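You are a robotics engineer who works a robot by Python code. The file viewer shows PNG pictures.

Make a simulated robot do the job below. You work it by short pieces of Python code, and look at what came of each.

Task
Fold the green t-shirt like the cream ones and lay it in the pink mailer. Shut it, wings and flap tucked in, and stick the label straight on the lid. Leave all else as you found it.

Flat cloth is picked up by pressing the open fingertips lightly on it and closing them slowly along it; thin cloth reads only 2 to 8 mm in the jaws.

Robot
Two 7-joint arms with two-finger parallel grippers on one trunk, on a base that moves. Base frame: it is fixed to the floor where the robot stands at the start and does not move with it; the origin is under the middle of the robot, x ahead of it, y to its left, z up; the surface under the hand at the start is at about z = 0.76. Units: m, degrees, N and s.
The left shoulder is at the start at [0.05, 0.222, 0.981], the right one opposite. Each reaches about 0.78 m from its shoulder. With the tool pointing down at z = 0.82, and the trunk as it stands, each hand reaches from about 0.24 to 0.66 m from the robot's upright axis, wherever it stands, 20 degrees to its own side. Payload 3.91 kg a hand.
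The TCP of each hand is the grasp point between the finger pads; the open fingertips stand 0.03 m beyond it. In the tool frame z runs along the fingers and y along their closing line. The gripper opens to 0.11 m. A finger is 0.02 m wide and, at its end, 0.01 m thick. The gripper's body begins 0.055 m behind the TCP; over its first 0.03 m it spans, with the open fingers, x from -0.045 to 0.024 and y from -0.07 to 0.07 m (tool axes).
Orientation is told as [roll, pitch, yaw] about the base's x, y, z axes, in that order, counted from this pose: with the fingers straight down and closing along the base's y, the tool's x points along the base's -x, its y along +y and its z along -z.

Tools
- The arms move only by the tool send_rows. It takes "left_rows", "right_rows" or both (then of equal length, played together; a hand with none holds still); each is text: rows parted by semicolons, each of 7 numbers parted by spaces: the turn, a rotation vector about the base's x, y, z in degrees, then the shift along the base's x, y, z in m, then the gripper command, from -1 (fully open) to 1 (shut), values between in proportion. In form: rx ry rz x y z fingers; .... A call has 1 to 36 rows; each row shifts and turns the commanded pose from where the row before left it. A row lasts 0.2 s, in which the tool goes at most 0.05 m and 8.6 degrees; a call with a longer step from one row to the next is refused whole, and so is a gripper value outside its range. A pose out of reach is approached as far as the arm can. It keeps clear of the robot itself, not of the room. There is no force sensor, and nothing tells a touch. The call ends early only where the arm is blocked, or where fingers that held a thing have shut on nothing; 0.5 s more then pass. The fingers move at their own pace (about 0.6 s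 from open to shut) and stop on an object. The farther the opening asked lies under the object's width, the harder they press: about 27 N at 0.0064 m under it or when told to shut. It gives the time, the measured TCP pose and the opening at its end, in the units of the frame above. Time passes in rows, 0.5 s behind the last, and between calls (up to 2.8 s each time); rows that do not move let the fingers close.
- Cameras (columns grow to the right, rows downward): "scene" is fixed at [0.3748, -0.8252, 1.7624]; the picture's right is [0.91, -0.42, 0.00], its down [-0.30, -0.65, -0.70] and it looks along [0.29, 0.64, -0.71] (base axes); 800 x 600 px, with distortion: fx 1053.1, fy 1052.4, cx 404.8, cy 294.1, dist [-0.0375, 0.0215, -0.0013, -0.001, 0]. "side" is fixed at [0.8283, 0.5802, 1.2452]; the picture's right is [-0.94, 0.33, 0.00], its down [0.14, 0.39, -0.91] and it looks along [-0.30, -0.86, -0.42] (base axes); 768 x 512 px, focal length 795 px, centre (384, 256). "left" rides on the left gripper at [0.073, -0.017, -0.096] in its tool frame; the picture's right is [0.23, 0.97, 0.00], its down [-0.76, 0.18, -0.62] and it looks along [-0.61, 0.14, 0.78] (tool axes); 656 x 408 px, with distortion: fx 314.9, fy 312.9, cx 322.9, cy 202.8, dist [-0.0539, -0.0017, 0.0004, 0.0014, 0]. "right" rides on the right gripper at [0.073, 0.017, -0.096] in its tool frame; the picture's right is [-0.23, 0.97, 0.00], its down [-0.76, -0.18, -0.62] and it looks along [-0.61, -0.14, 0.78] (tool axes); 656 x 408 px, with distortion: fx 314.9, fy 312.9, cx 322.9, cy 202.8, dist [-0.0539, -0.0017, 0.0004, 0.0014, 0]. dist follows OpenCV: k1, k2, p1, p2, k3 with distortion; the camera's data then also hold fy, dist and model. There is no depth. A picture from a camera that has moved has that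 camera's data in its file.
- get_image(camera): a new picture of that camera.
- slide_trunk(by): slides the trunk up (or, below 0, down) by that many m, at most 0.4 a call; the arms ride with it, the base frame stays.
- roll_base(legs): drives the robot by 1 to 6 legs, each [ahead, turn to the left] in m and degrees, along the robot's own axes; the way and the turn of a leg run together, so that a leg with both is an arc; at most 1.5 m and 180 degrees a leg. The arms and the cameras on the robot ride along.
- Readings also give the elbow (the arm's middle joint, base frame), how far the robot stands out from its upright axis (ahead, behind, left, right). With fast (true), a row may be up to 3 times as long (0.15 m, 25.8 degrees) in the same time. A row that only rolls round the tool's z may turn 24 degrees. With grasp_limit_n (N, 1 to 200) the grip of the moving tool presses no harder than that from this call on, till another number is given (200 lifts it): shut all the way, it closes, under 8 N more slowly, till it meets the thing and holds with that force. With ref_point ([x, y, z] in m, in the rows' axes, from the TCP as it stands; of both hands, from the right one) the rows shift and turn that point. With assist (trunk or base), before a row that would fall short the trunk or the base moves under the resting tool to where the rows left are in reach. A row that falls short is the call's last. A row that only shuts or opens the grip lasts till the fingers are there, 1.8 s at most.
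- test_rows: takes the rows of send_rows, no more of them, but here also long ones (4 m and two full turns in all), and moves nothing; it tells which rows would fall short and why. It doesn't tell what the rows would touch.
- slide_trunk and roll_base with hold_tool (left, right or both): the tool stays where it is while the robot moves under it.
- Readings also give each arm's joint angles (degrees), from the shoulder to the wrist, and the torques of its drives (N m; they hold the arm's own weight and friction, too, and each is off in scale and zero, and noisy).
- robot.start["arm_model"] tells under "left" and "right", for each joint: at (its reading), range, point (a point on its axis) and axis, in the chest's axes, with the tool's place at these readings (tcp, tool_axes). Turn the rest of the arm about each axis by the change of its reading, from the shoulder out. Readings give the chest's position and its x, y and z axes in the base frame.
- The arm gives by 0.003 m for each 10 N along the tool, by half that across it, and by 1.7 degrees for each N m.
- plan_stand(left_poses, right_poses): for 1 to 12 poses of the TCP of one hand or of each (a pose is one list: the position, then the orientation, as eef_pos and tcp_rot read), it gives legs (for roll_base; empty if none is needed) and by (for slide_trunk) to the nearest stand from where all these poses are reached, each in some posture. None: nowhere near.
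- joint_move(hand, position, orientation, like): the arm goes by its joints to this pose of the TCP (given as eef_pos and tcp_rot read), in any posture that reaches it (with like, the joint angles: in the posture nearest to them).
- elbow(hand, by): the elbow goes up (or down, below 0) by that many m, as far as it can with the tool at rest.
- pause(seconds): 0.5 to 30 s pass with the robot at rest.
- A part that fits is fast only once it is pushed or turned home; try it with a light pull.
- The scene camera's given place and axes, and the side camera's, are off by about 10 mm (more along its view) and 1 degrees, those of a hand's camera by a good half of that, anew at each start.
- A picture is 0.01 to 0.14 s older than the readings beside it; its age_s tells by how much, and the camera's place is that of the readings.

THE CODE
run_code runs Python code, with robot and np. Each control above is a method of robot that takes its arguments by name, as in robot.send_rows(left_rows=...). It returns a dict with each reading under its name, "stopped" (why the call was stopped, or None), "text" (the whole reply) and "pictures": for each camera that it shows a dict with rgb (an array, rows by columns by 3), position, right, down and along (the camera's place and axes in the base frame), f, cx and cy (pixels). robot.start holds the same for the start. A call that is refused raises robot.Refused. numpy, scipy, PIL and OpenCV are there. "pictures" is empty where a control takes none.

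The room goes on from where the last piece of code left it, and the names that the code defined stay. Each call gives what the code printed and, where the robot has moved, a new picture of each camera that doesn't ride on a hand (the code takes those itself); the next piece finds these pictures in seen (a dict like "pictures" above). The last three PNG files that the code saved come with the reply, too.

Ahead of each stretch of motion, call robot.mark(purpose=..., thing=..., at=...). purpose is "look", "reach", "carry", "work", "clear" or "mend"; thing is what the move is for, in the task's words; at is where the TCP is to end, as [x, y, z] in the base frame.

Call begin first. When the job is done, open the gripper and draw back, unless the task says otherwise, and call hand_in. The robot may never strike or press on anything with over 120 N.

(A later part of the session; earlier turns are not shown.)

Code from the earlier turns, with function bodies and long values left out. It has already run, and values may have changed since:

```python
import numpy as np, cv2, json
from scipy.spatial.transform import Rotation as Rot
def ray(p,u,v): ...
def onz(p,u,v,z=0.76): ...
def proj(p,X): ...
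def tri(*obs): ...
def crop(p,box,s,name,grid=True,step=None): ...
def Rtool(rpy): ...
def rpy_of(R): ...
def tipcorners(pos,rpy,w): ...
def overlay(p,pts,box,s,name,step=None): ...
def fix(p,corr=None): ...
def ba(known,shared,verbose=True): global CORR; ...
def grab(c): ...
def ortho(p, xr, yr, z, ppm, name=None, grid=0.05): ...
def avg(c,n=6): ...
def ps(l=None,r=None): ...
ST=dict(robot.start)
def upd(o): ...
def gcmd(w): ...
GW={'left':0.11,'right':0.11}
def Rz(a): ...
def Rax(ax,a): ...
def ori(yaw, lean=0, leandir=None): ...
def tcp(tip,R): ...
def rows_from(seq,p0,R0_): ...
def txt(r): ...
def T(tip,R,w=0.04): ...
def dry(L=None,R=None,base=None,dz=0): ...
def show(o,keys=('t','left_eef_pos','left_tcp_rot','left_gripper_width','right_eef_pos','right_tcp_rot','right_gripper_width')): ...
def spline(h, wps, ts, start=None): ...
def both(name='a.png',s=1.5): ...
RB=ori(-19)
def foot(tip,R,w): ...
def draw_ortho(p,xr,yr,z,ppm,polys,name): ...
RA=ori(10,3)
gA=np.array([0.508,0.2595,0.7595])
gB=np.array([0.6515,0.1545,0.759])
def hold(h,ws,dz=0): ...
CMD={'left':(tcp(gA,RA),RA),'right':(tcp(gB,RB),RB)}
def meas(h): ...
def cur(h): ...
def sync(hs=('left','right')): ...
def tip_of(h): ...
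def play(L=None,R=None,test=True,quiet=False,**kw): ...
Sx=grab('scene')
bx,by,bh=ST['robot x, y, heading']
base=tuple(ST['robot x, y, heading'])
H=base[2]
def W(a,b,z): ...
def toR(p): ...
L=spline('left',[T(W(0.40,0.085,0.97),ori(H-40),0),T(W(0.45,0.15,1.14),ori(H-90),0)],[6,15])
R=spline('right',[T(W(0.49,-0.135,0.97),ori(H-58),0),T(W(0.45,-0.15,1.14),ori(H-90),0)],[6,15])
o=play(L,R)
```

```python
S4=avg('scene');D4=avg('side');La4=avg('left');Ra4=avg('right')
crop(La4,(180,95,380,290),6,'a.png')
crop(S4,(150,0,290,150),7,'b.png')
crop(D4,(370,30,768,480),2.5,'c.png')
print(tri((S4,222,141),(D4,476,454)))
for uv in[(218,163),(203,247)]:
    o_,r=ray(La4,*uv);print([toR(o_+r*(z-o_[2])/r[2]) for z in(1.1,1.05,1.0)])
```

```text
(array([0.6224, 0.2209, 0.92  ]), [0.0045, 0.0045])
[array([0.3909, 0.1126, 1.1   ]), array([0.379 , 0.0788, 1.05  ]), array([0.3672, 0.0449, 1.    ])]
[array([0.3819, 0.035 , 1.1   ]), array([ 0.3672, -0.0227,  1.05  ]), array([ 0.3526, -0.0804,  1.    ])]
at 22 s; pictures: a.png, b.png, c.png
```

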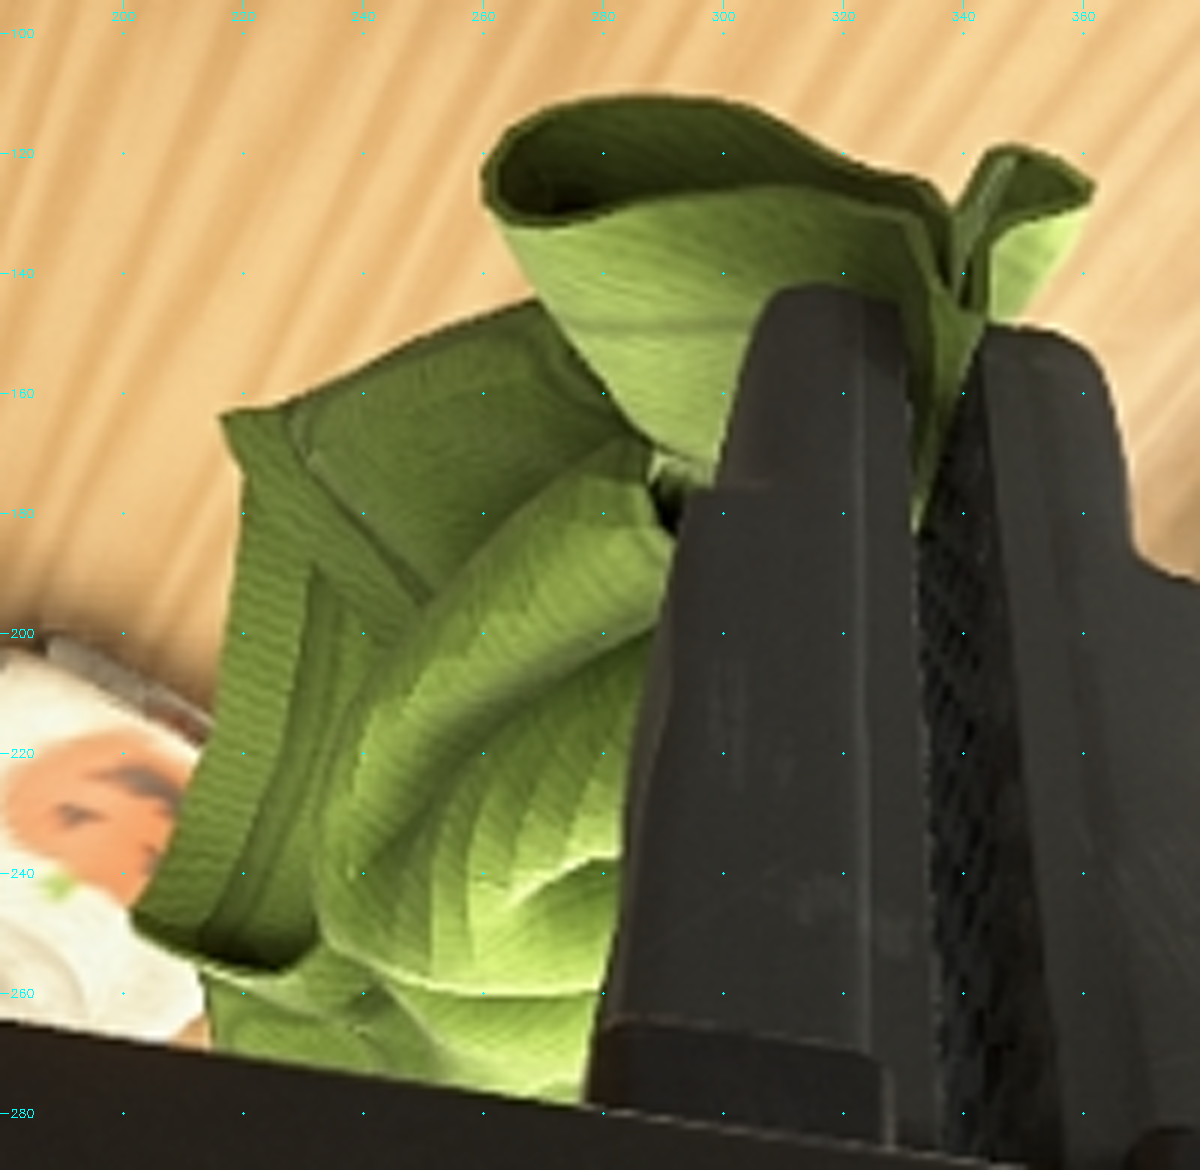

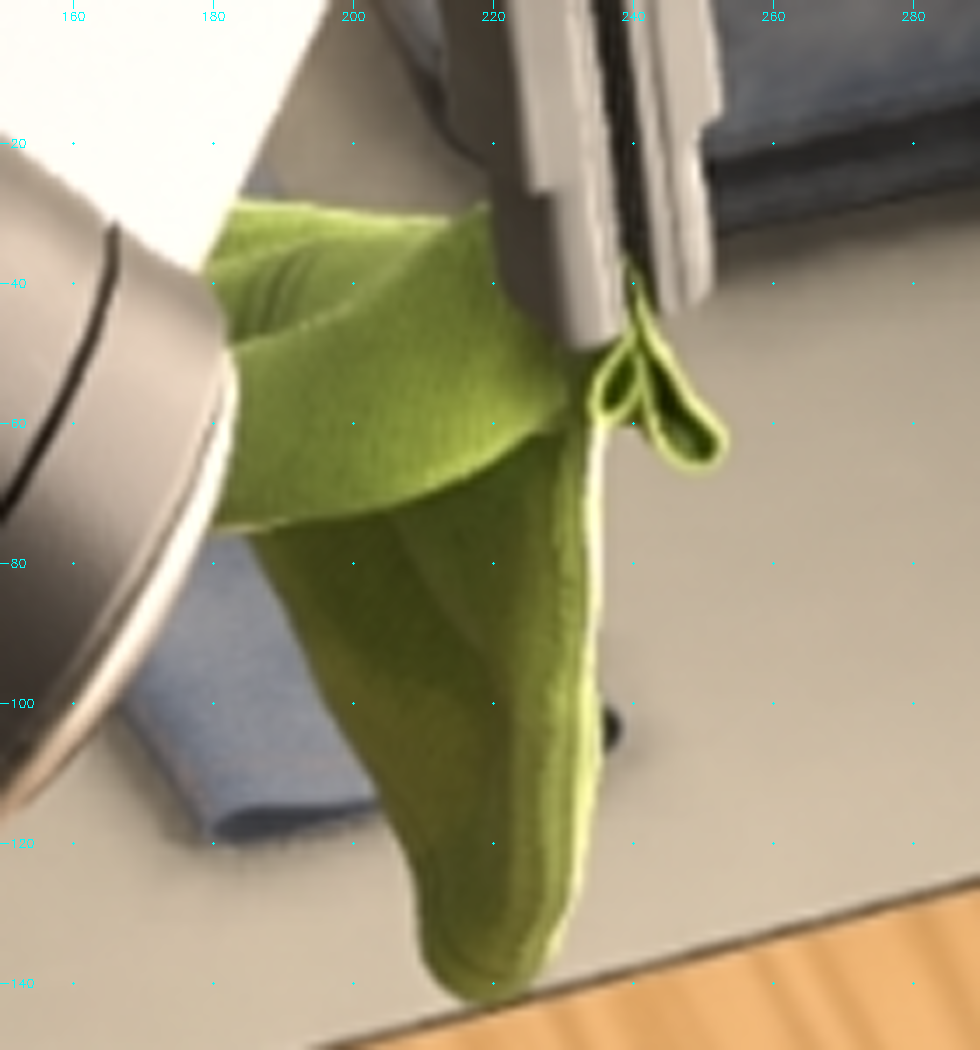

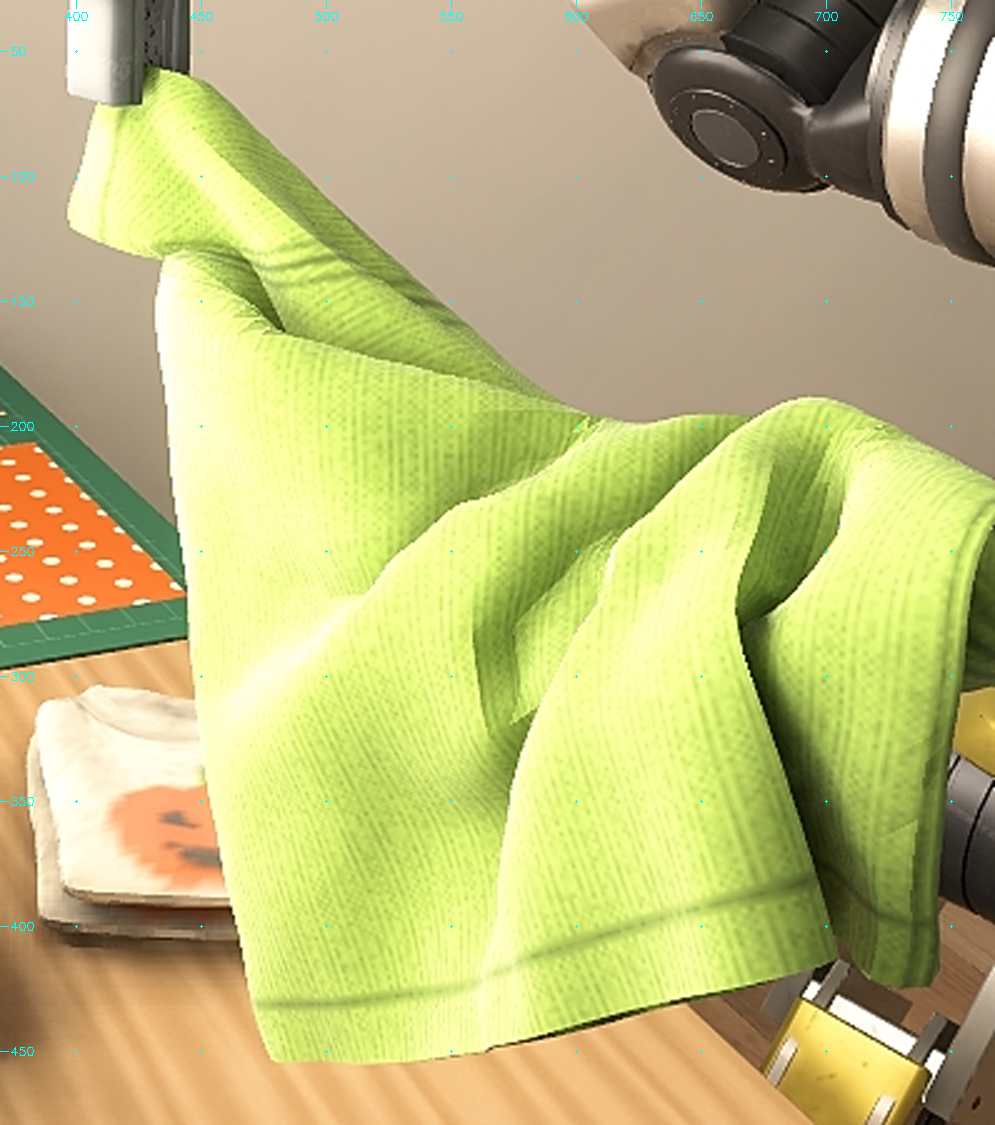

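```python
def lay1(lean):
    L=[T(W(0.55,0.155,1.03),ori(H-90),0),T(W(0.52,0.155,0.96),ori(H-90),0),T(W(0.40,0.155,0.88),ori(H-90,-lean*0.4,H),0),T(W(0.355,0.155,0.86),ori(H-90,-lean*0.7,H),0),T(W(0.345,0.155,0.815),ori(H-90,-lean,H),0)]
    R=[T(W(0.55,-0.155,1.03),ori(H-90),0),T(W(0.52,-0.155,0.96),ori(H-90),0),T(W(0.40,-0.155,0.88),ori(H-90),0),T(W(0.355,-0.155,0.85),ori(H-90),0),T(W(0.345,-0.155,0.785),ori(H-90),0)]
    return L,R
for lean in(60,50,40):
    print(lean);dry(*lay1(lean))
for a,b in[(0.345,0.2),(0.345,-0.2),(0.58,0.13),(0.58,-0.13),(0.26,0.05),(0.26,-0.05)]: print(W(a,b,0.76))
```

```text
60
every row is in reach
50
every row is in reach
40
every row is in reach
[0.4227 0.4094 0.76  ]
[0.5309 0.0243 0.76  ]
[0.6679 0.4056 0.76  ]
[0.7382 0.1553 0.76  ]
[0.3815 0.242  0.76  ]
[0.4085 0.1457 0.76  ]
at 22 s; pictures: scene, side
```

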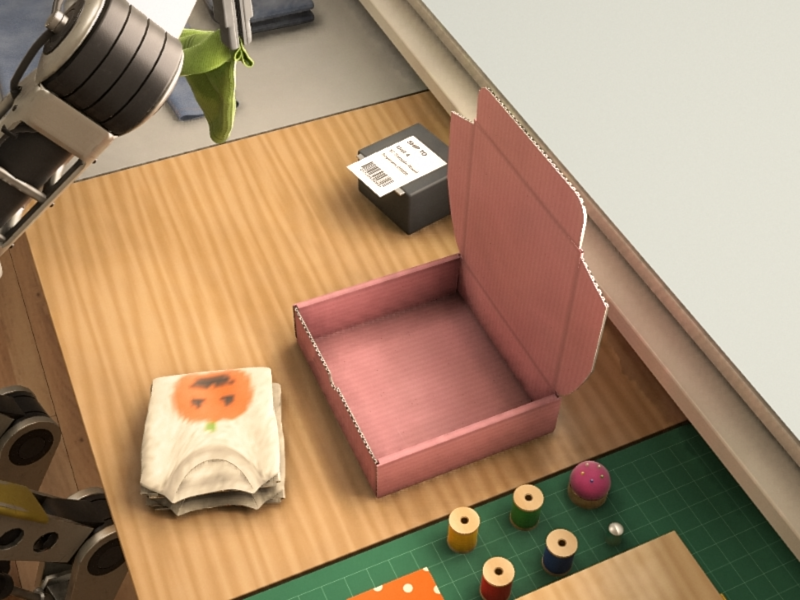

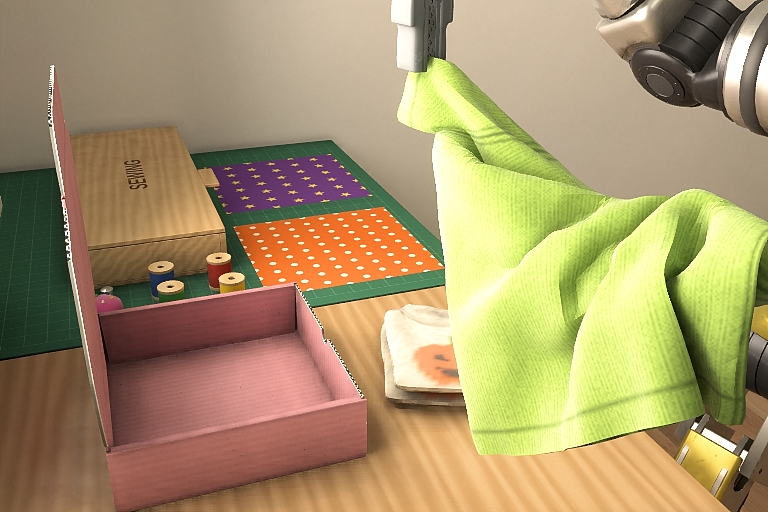

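```python
lean=62
L=[T(W(0.565,0.155,1.04),ori(H-90),0),T(W(0.545,0.155,0.965),ori(H-90),0),T(W(0.41,0.157,0.885),ori(H-90,-lean*0.45,H),0),T(W(0.36,0.16,0.855),ori(H-90,-lean*0.8,H),0),T(W(0.345,0.162,0.815),ori(H-90,-lean,H),0)]
R=[T(W(0.565,-0.155,1.04),ori(H-90),0),T(W(0.545,-0.155,0.965),ori(H-90),0),T(W(0.41,-0.157,0.88),ori(H-90),0),T(W(0.36,-0.16,0.845),ori(H-90),0),T(W(0.345,-0.162,0.785),ori(H-90),0)]
ts=[6,9,15,19,23]
robot.mark(purpose='work',thing='green t-shirt (lay out)',at=L[-1][0].tolist())
o=play(spline('left',L,ts),spline('right',R,ts))
La5,Ra5=both()
```

```text
left tip [0.4328 0.3727 0.8154] err mm [-0.2 -0.2  0.4] deg [0.5 0.1 0.1] w 0.0037 q [81.6, 20.7, -114.5, 60.7, 134.6, -112.4, -51.5]
right tip [0.5205 0.0612 0.7851] err mm [-0.4  0.3  0.1] deg [-0.  -0.3  0.2] w 0.0043 q [102.7, 42.0, -125.3, 123.1, -97.2, 62.6, -10.1]
t 27.5 stopped None chest z 1.1003
at 27 s; pictures: scene, side, a.png
```

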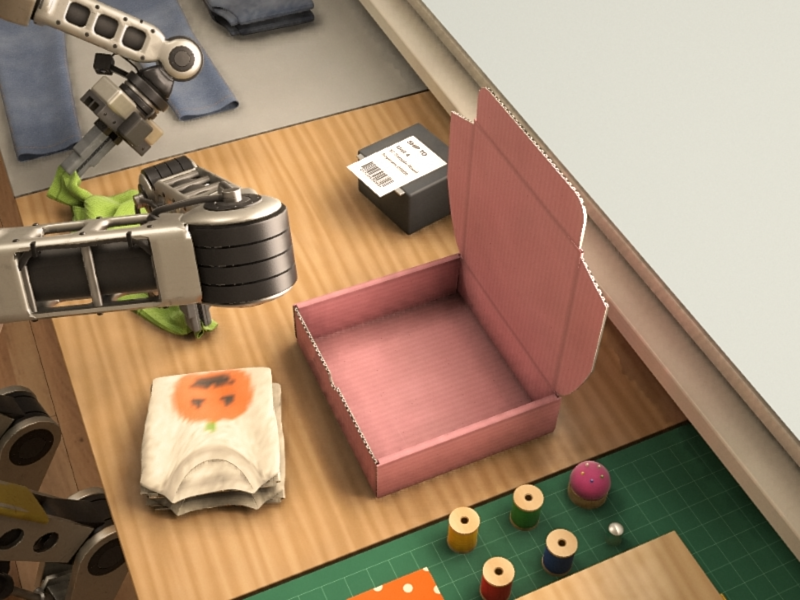

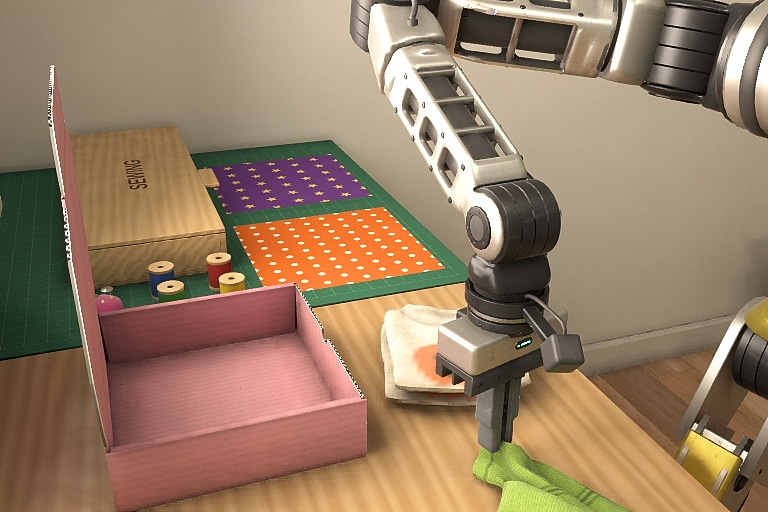

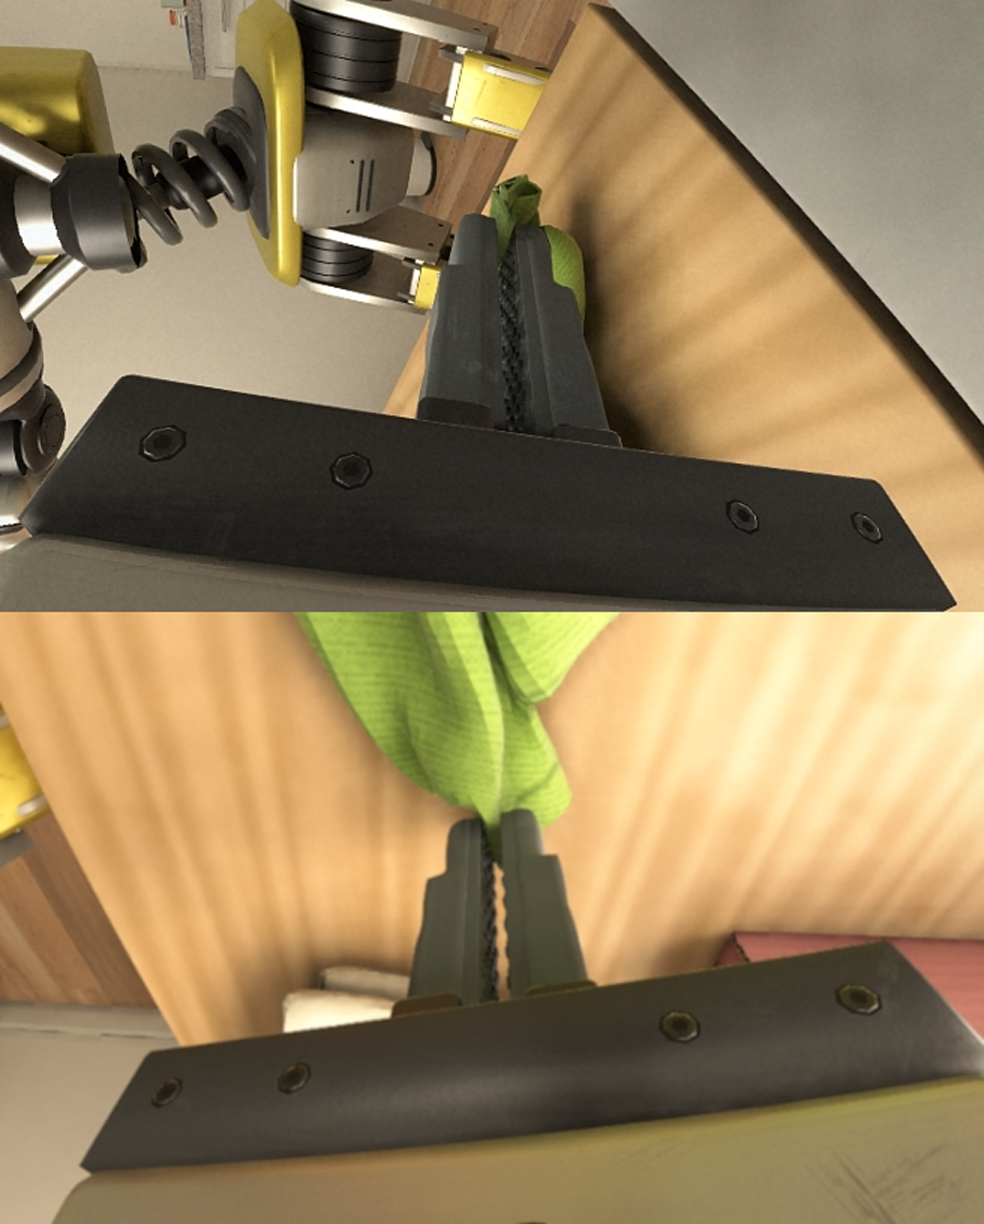

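```python
print({k:ST[k] for k in('t','left_eef_pos','right_eef_pos','left_gripper_width','right_gripper_width')},CMD['left'][0],CMD['right'][0])
S5=avg('scene');crop(S5,(30,130,240,350),5,'a.png')
```

```text
{'t': 27.5, 'left_eef_pos': [0.4583, 0.3798, 0.8295], 'right_eef_pos': [0.5203, 0.0612, 0.8151], 'left_gripper_width': 0.0037, 'right_gripper_width': 0.0043} [0.4585 0.38   0.8291] [0.5207 0.0609 0.815 ]
at 27 s; pictures: a.png
```

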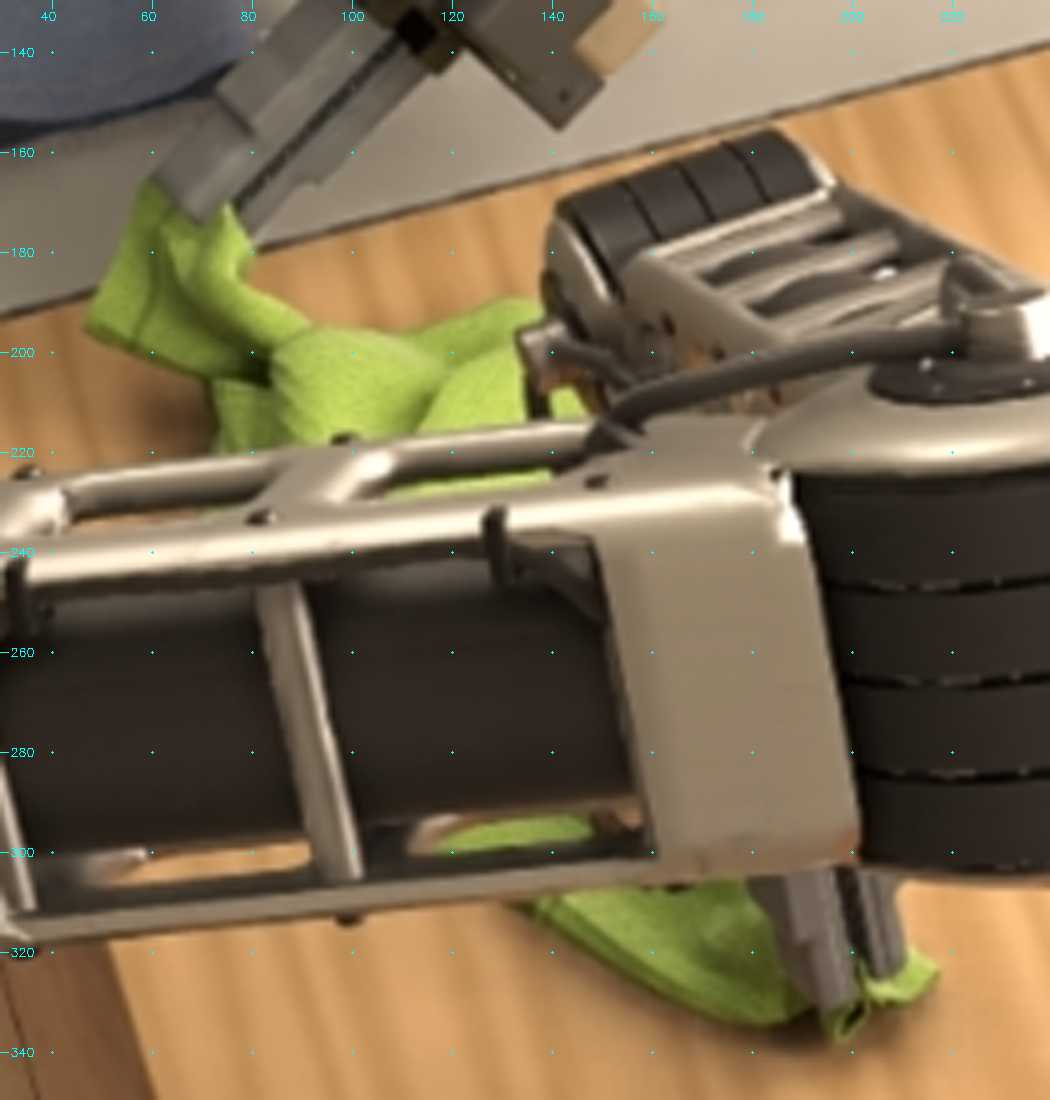

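```python
robot.mark(purpose='clear',thing='green t-shirt',at=W(0.40,0.17,0.99).tolist())
Rl=ori(H-90,-62,H)
L=[T(W(0.345,0.166,0.815),Rl,0.04),T(W(0.365,0.172,0.83),Rl,0.04),T(W(0.40,0.17,0.96),ori(H-90),0.04)]
R=[T(W(0.345,-0.166,0.778),ori(H-90),0.04),T(W(0.345,-0.168,0.80),ori(H-90),0.04),T(W(0.345,-0.168,0.86),ori(H-90),0.04)]
ts=[3,5,15]
o=play(spline('left',L,ts),spline('right',R,ts))
La6,Ra6=both()
ortho(La6,(0.33,0.80),(-0.02,0.47),0.768,2000,'b.png');
```

```text
Traceback (most recent call last):
  File "code26", line 7, in <module>
    o=play(spline('left',L,ts),spline('right',R,ts))
  File "code20", line 15, in play
    if not kw.get('fast') and (ms>0.05 or mr>8.6): raise ValueError(f'{h} step {ms:.3f} {mr:.1f}')
                                                   ^^^^^^^^^^^^^^^^^^^^^^^^^^^^^^^^^^^^^^^^^^^^^^^
ValueError: left step 0.019 8.9
at 27 s; pictures: none, as the robot has not moved
```

```python
ts=[3,5,17]
o=play(spline('left',L,ts),spline('right',R,ts))
La6,Ra6=both()
ortho(La6,(0.33,0.80),(-0.02,0.47),0.768,2000,'b.png');
```

```text
left tip [0.4831 0.3966 0.9612] err mm [-0.2  0.5  1.2] deg [0.1 0.  0.3] w 0.0398 q [122.2, 43.3, -113.7, 111.5, 111.3, -81.6, -28.1]
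right tip [0.5224 0.0557 0.8609] err mm [-0.2 -0.1  0.9] deg [-0.  -0.3 -0.1] w 0.0398 q [112.1, 46.6, -119.4, 126.5, -85.5, 70.9, -14.6]
t 31.3 stopped None chest z 1.1008
at 31 s; pictures: scene, side, a.png, b.png
```

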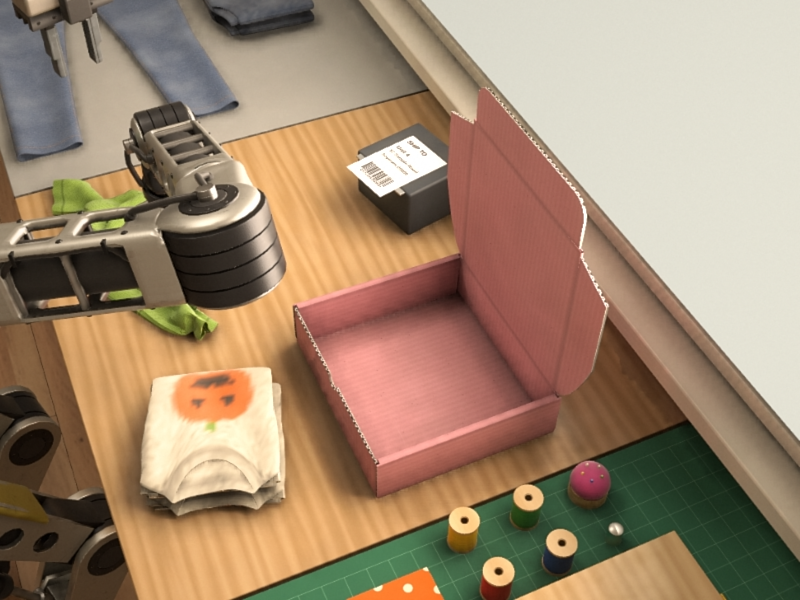

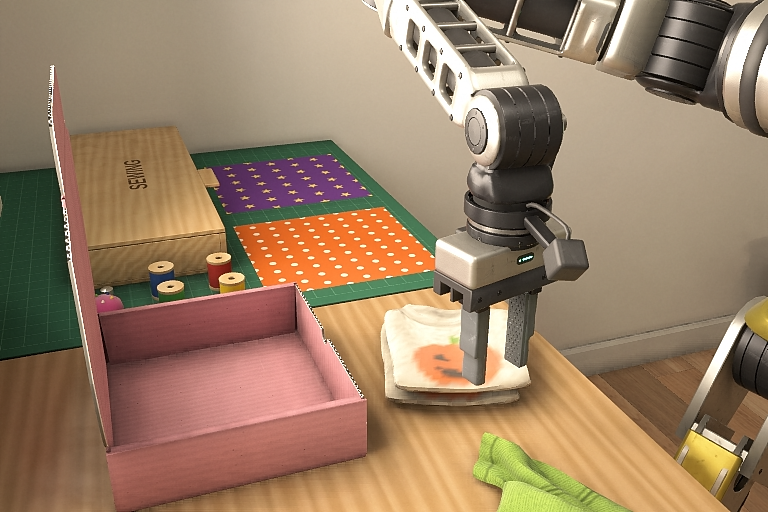

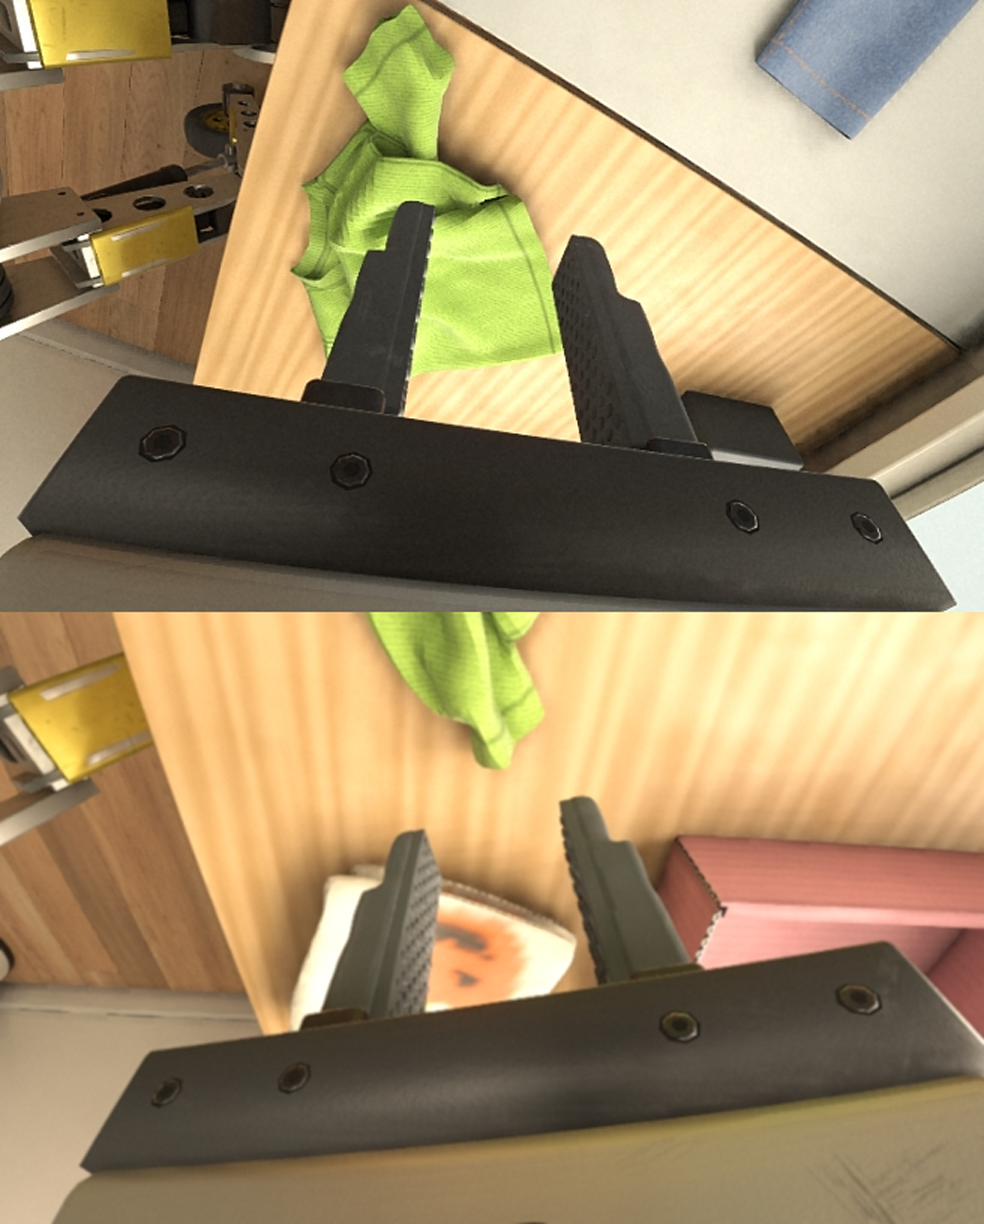

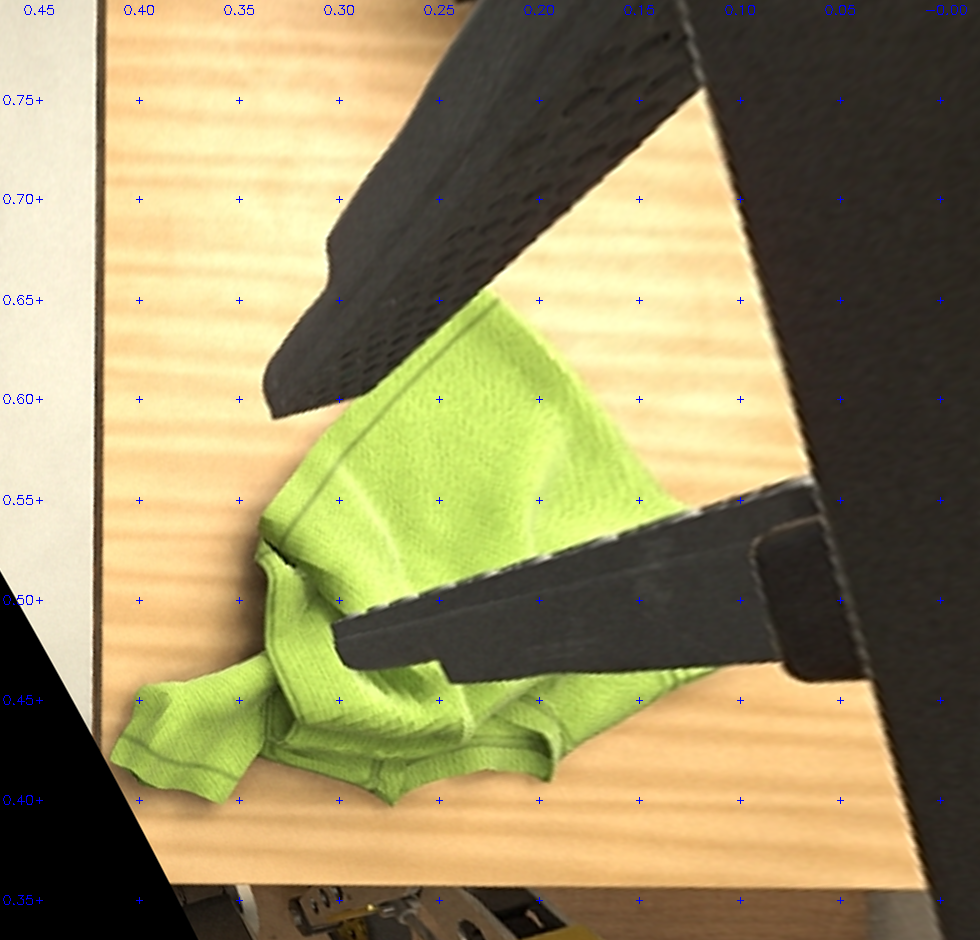

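```python
La6=avg('left');crop(La6,(185,0,400,260),5,'a.png')
```

```text
at 31 s; pictures: a.png
```

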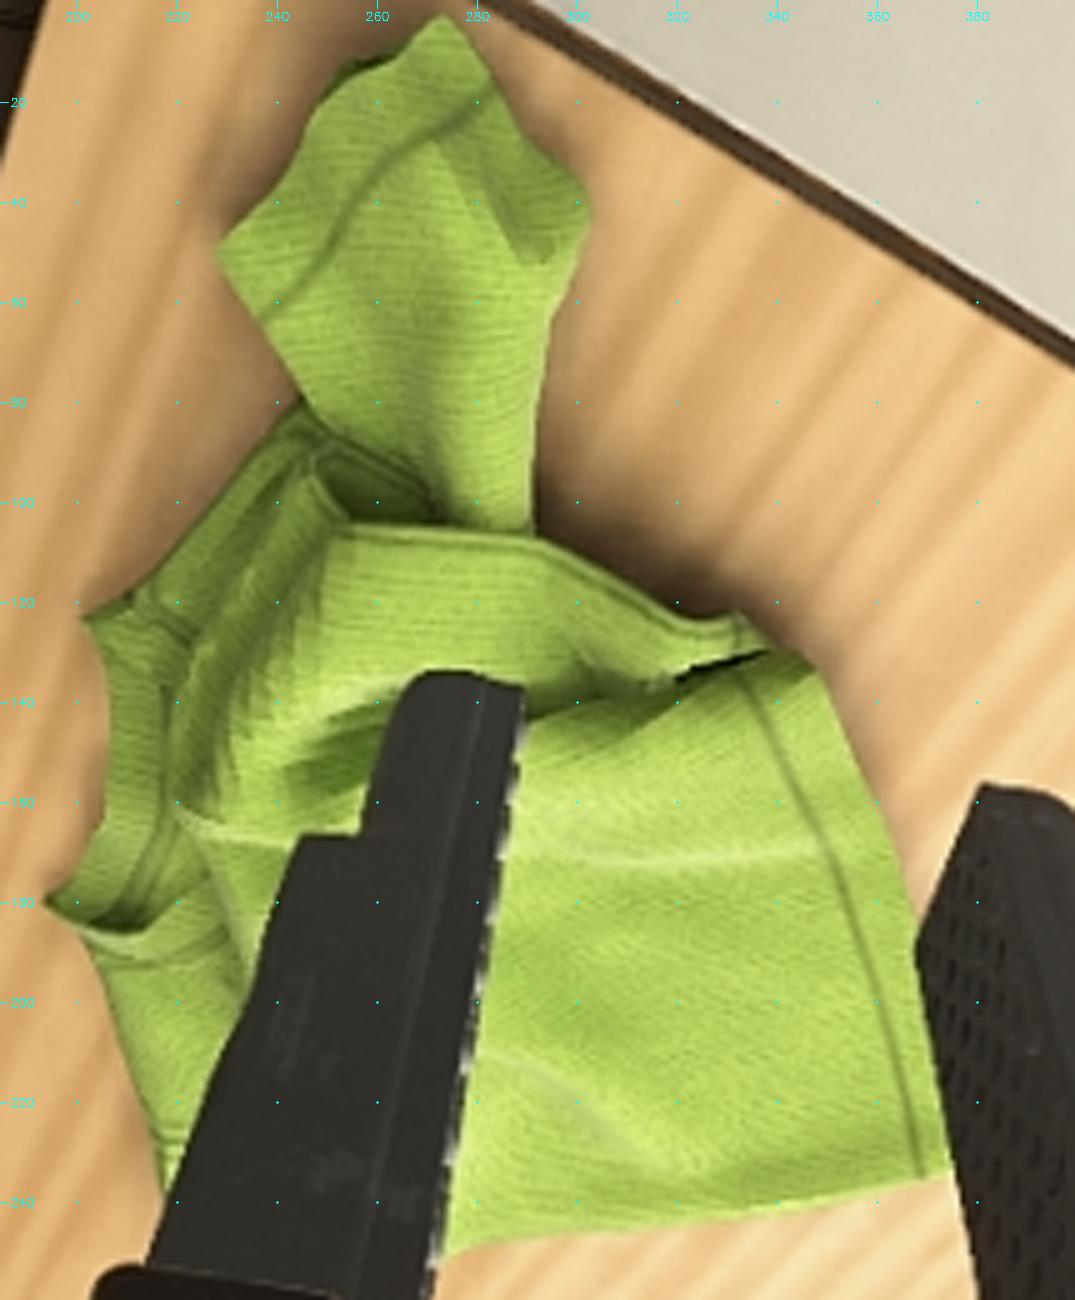

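```python
RL=ori(-55,8);RR=ori(-47,-10)
robot.mark(purpose='reach',thing='green t-shirt hem corners',at=[0.52,0.33,0.79])
o=play(spline('left',[T((0.512,0.345,0.835),RL,0.032)],[8]),spline('right',[T((0.60,0.16,0.86),ori(-57,-6),0.034),T((0.655,0.205,0.825),RR,0.03)],[5,8]))
La7,Ra7=both()
a=ortho(La7,(0.44,0.60),(0.26,0.40),0.77,5000,'b.png');b=ortho(Ra7,(0.57,0.70),(0.14,0.28),0.765,5000,'c.png')
```

```text
left tip [0.5123 0.3452 0.8354] err mm [0.5 0.3 0.4] deg [-0.1  0.3  0.2] w 0.0338 q [107.4, 35.8, -120.7, 110.4, 97.5, -58.5, -1.6]
right tip [0.6549 0.2054 0.8259] err mm [-0.2  0.3  0.9] deg [ 0.1 -0.  -0. ] w 0.0298 q [93.4, 18.5, -107.8, 70.7, -71.4, 71.5, -69.4]
t 33.5 stopped None chest z 1.1009
at 34 s; pictures: scene, side, a.png, b.png, c.png
```

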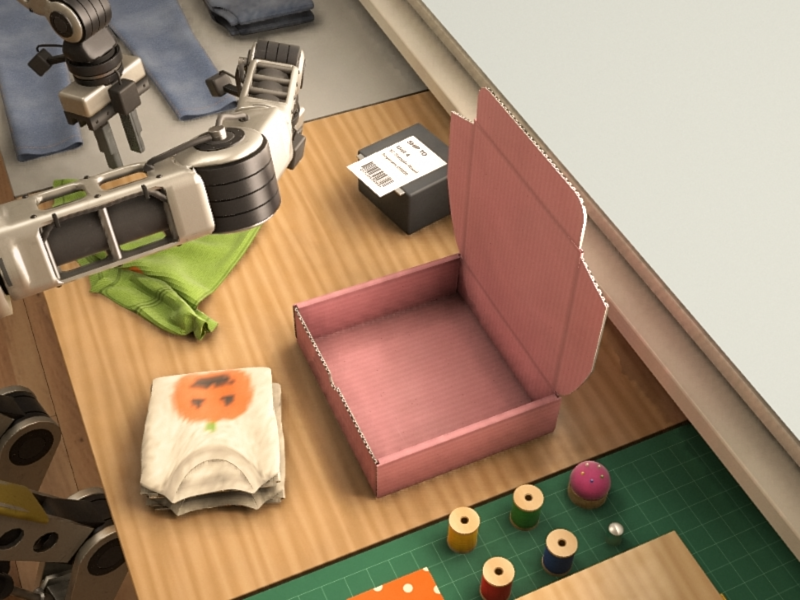

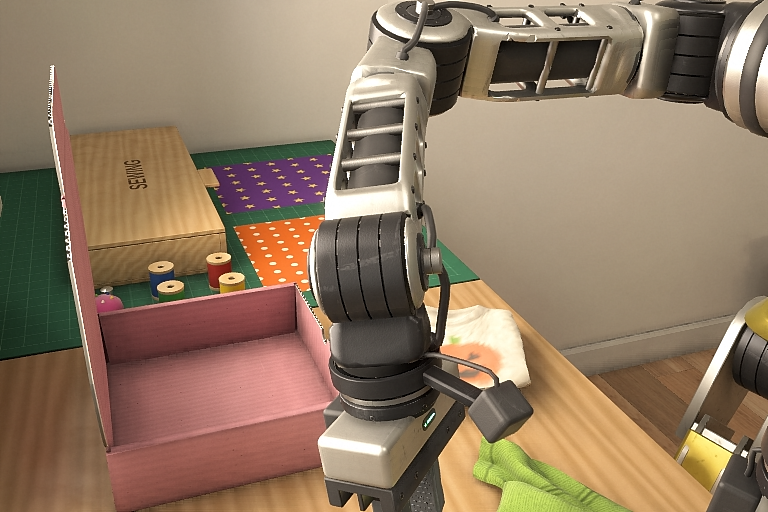

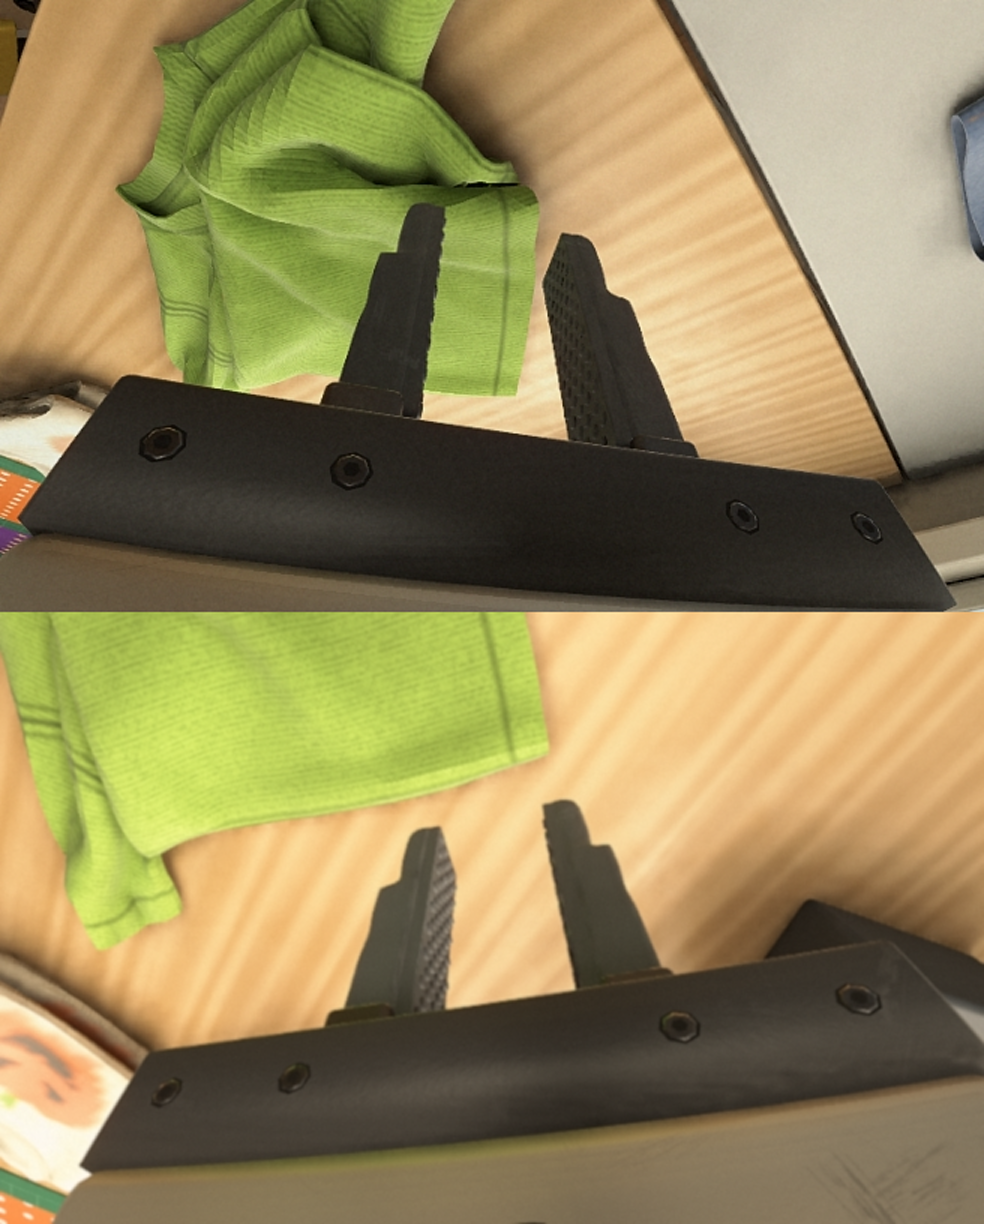

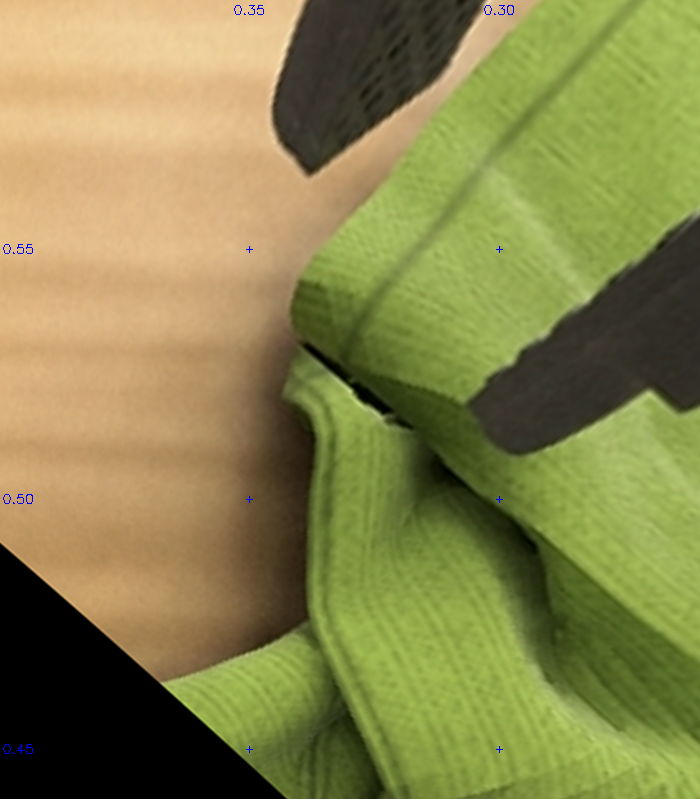

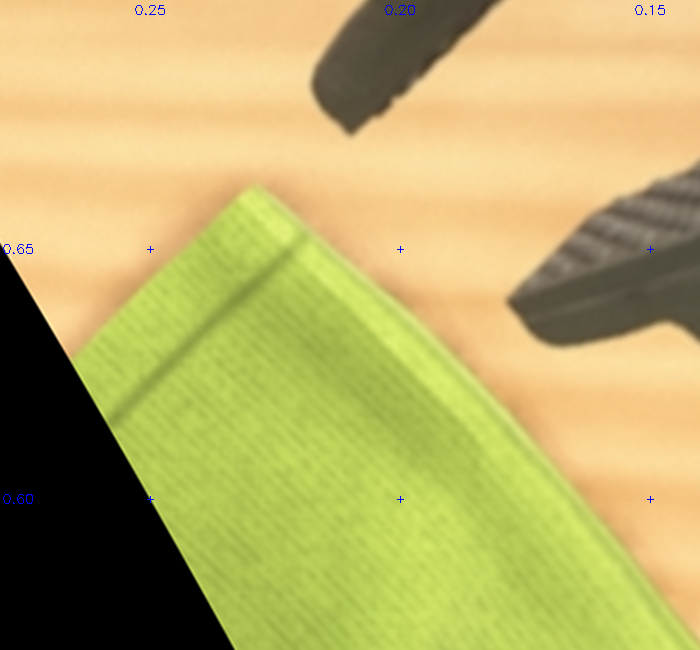

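```python
La7=avg('left');crop(La7,(230,50,380,170),8,'a.png',step=10)
crop(La6,(280,90,370,160),10,'b.png',step=10)
print(tri((La7,341,109),(La6,332,122)),tri((La7,346,122),(La6,338.5,129)),tri((La7,358,132),(La6,348,134)),tri((La7,206,31),(La6,253,105)))
print(onz(Ra7,366,92,0.763),tri((Ra7,366,92),(La7,343,264)))
```

```text
(array([0.5166, 0.3481, 0.7828]), [0.0001, 0.0001]) (array([0.5277, 0.3427, 0.7776]), [0.0001, 0.0001]) (array([0.5406, 0.3418, 0.7736]), [0.0007, 0.0007]) (array([0.4397, 0.3314, 0.794 ]), [0.0003, 0.0003])
[0.6632 0.2297 0.763 ] (array([0.6625, 0.2301, 0.767 ]), [0.0, 0.0])
at 34 s; pictures: a.png, b.png
```

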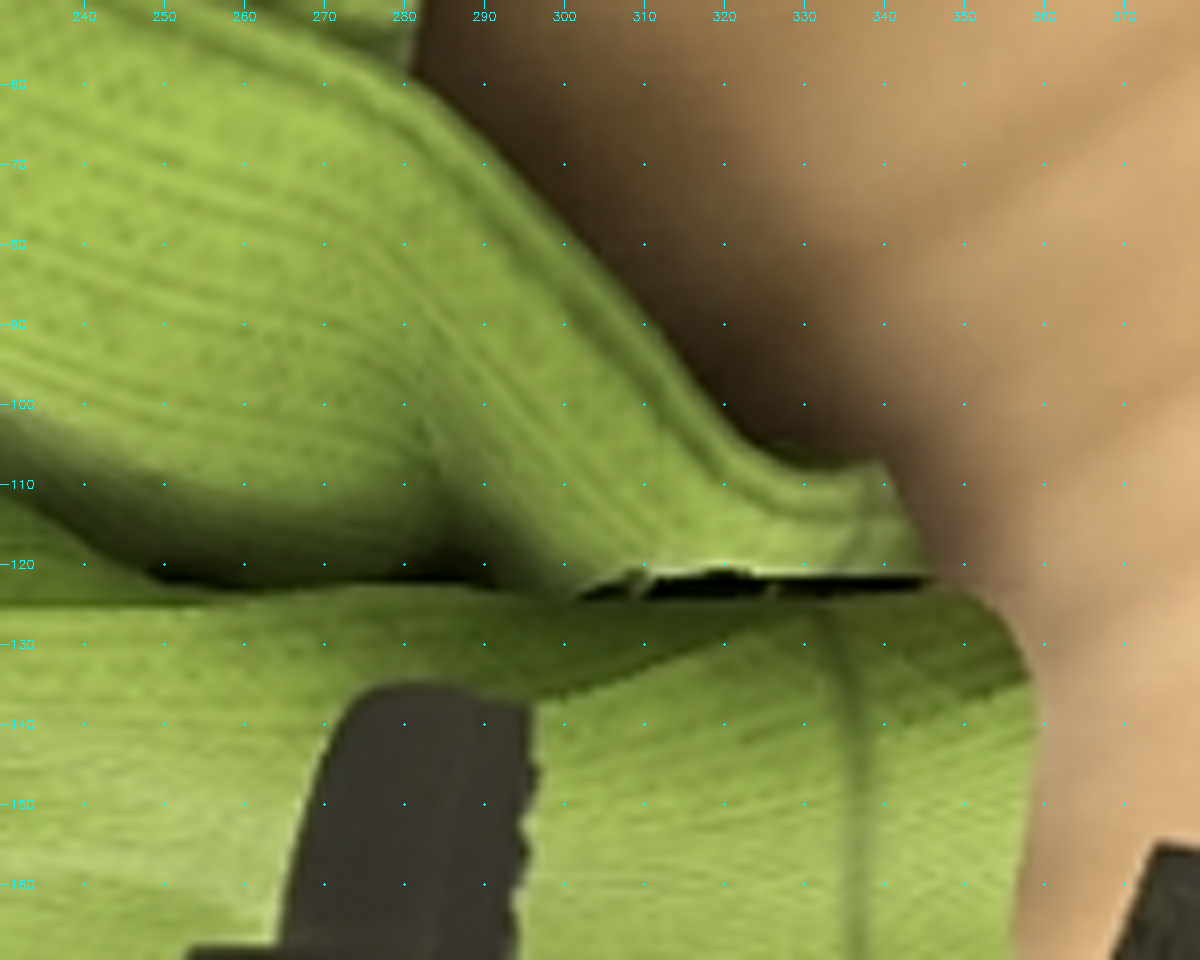

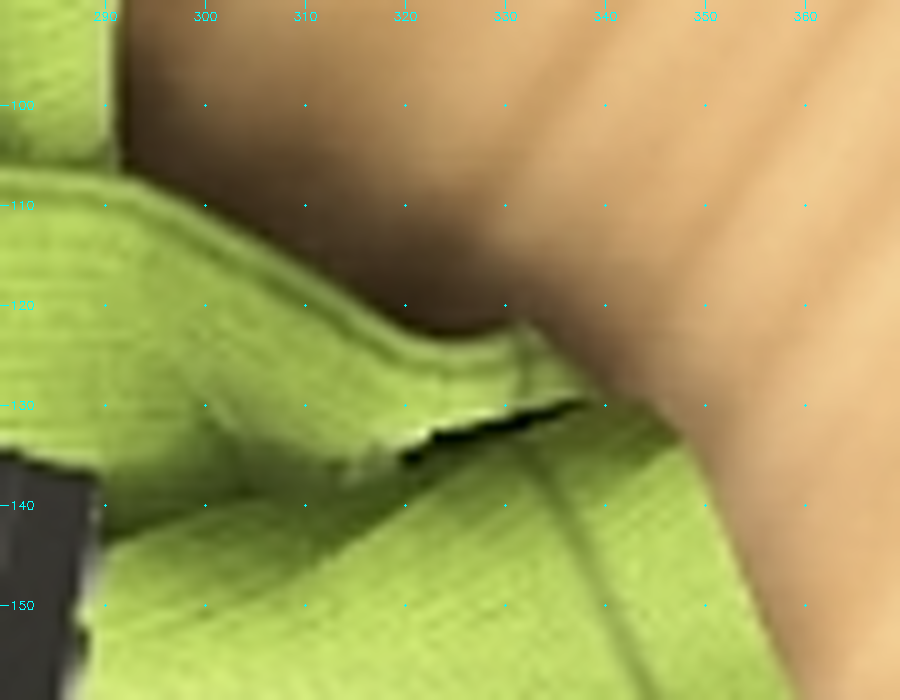

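```python
print(tri((La7,324,105.5),(La6,323,123)),tri((La7,281,59),(La6,292,107.5)),tri((La7,301,124),(La6,318,136)))
eL=np.array([0.508,0.3255,0.779]);RL=ori(16,45,-74);dL=RL[:,2]
gR=np.array([0.641,0.226,0.760]);RR=ori(-45,-3)
def RLroll(roll,lean,az):  # left hand: fingertips toward az, tipped by lean from the vertical, rolled about its own axis
    return ori(az+90,lean,az)@Rz(roll)
Ls=[T(eL+[-0.008,0.028,0.012],RL,0.03),T(eL,RL,0.03),T(W(0.42,0.095,0.90),RLroll(40,65,H-90),0),T(W(0.45,0.088,1.08),RLroll(90,85,H-90),0),T(W(0.56,0.09,1.08),RLroll(90,85,H-90),0),T(W(0.42,0.09,0.92),RLroll(130,70,H-90),0),T(W(0.27,0.095,0.782),RLroll(180,45,H-90),0)]
Rs=[T(gR+[0,0,0.02],RR,0.028),T(gR,RR,0.028),T(W(0.47,-0.06,0.90),ori(H-75),0),T(W(0.45,-0.088,1.08),ori(H-90),0),T(W(0.56,-0.09,1.08),ori(H-90,15,H),0),T(W(0.42,-0.09,0.92),ori(H-90,15,H),0),T(W(0.27,-0.095,0.77),ori(H-90,15,H),0)]
dry(Ls,Rs)
print(toR(eL),toR(gR))
```

```text
(array([0.5099, 0.3411, 0.7792]), [0.0003, 0.0003]) (array([0.4743, 0.3424, 0.7817]), [0.0003, 0.0003]) (array([0.5135, 0.3202, 0.7716]), [0.0023, 0.0023])
every row is in reach
[0.4044 0.0962 0.779 ] [ 0.5055 -0.0356  0.76  ]
at 34 s; pictures: scene, side
```

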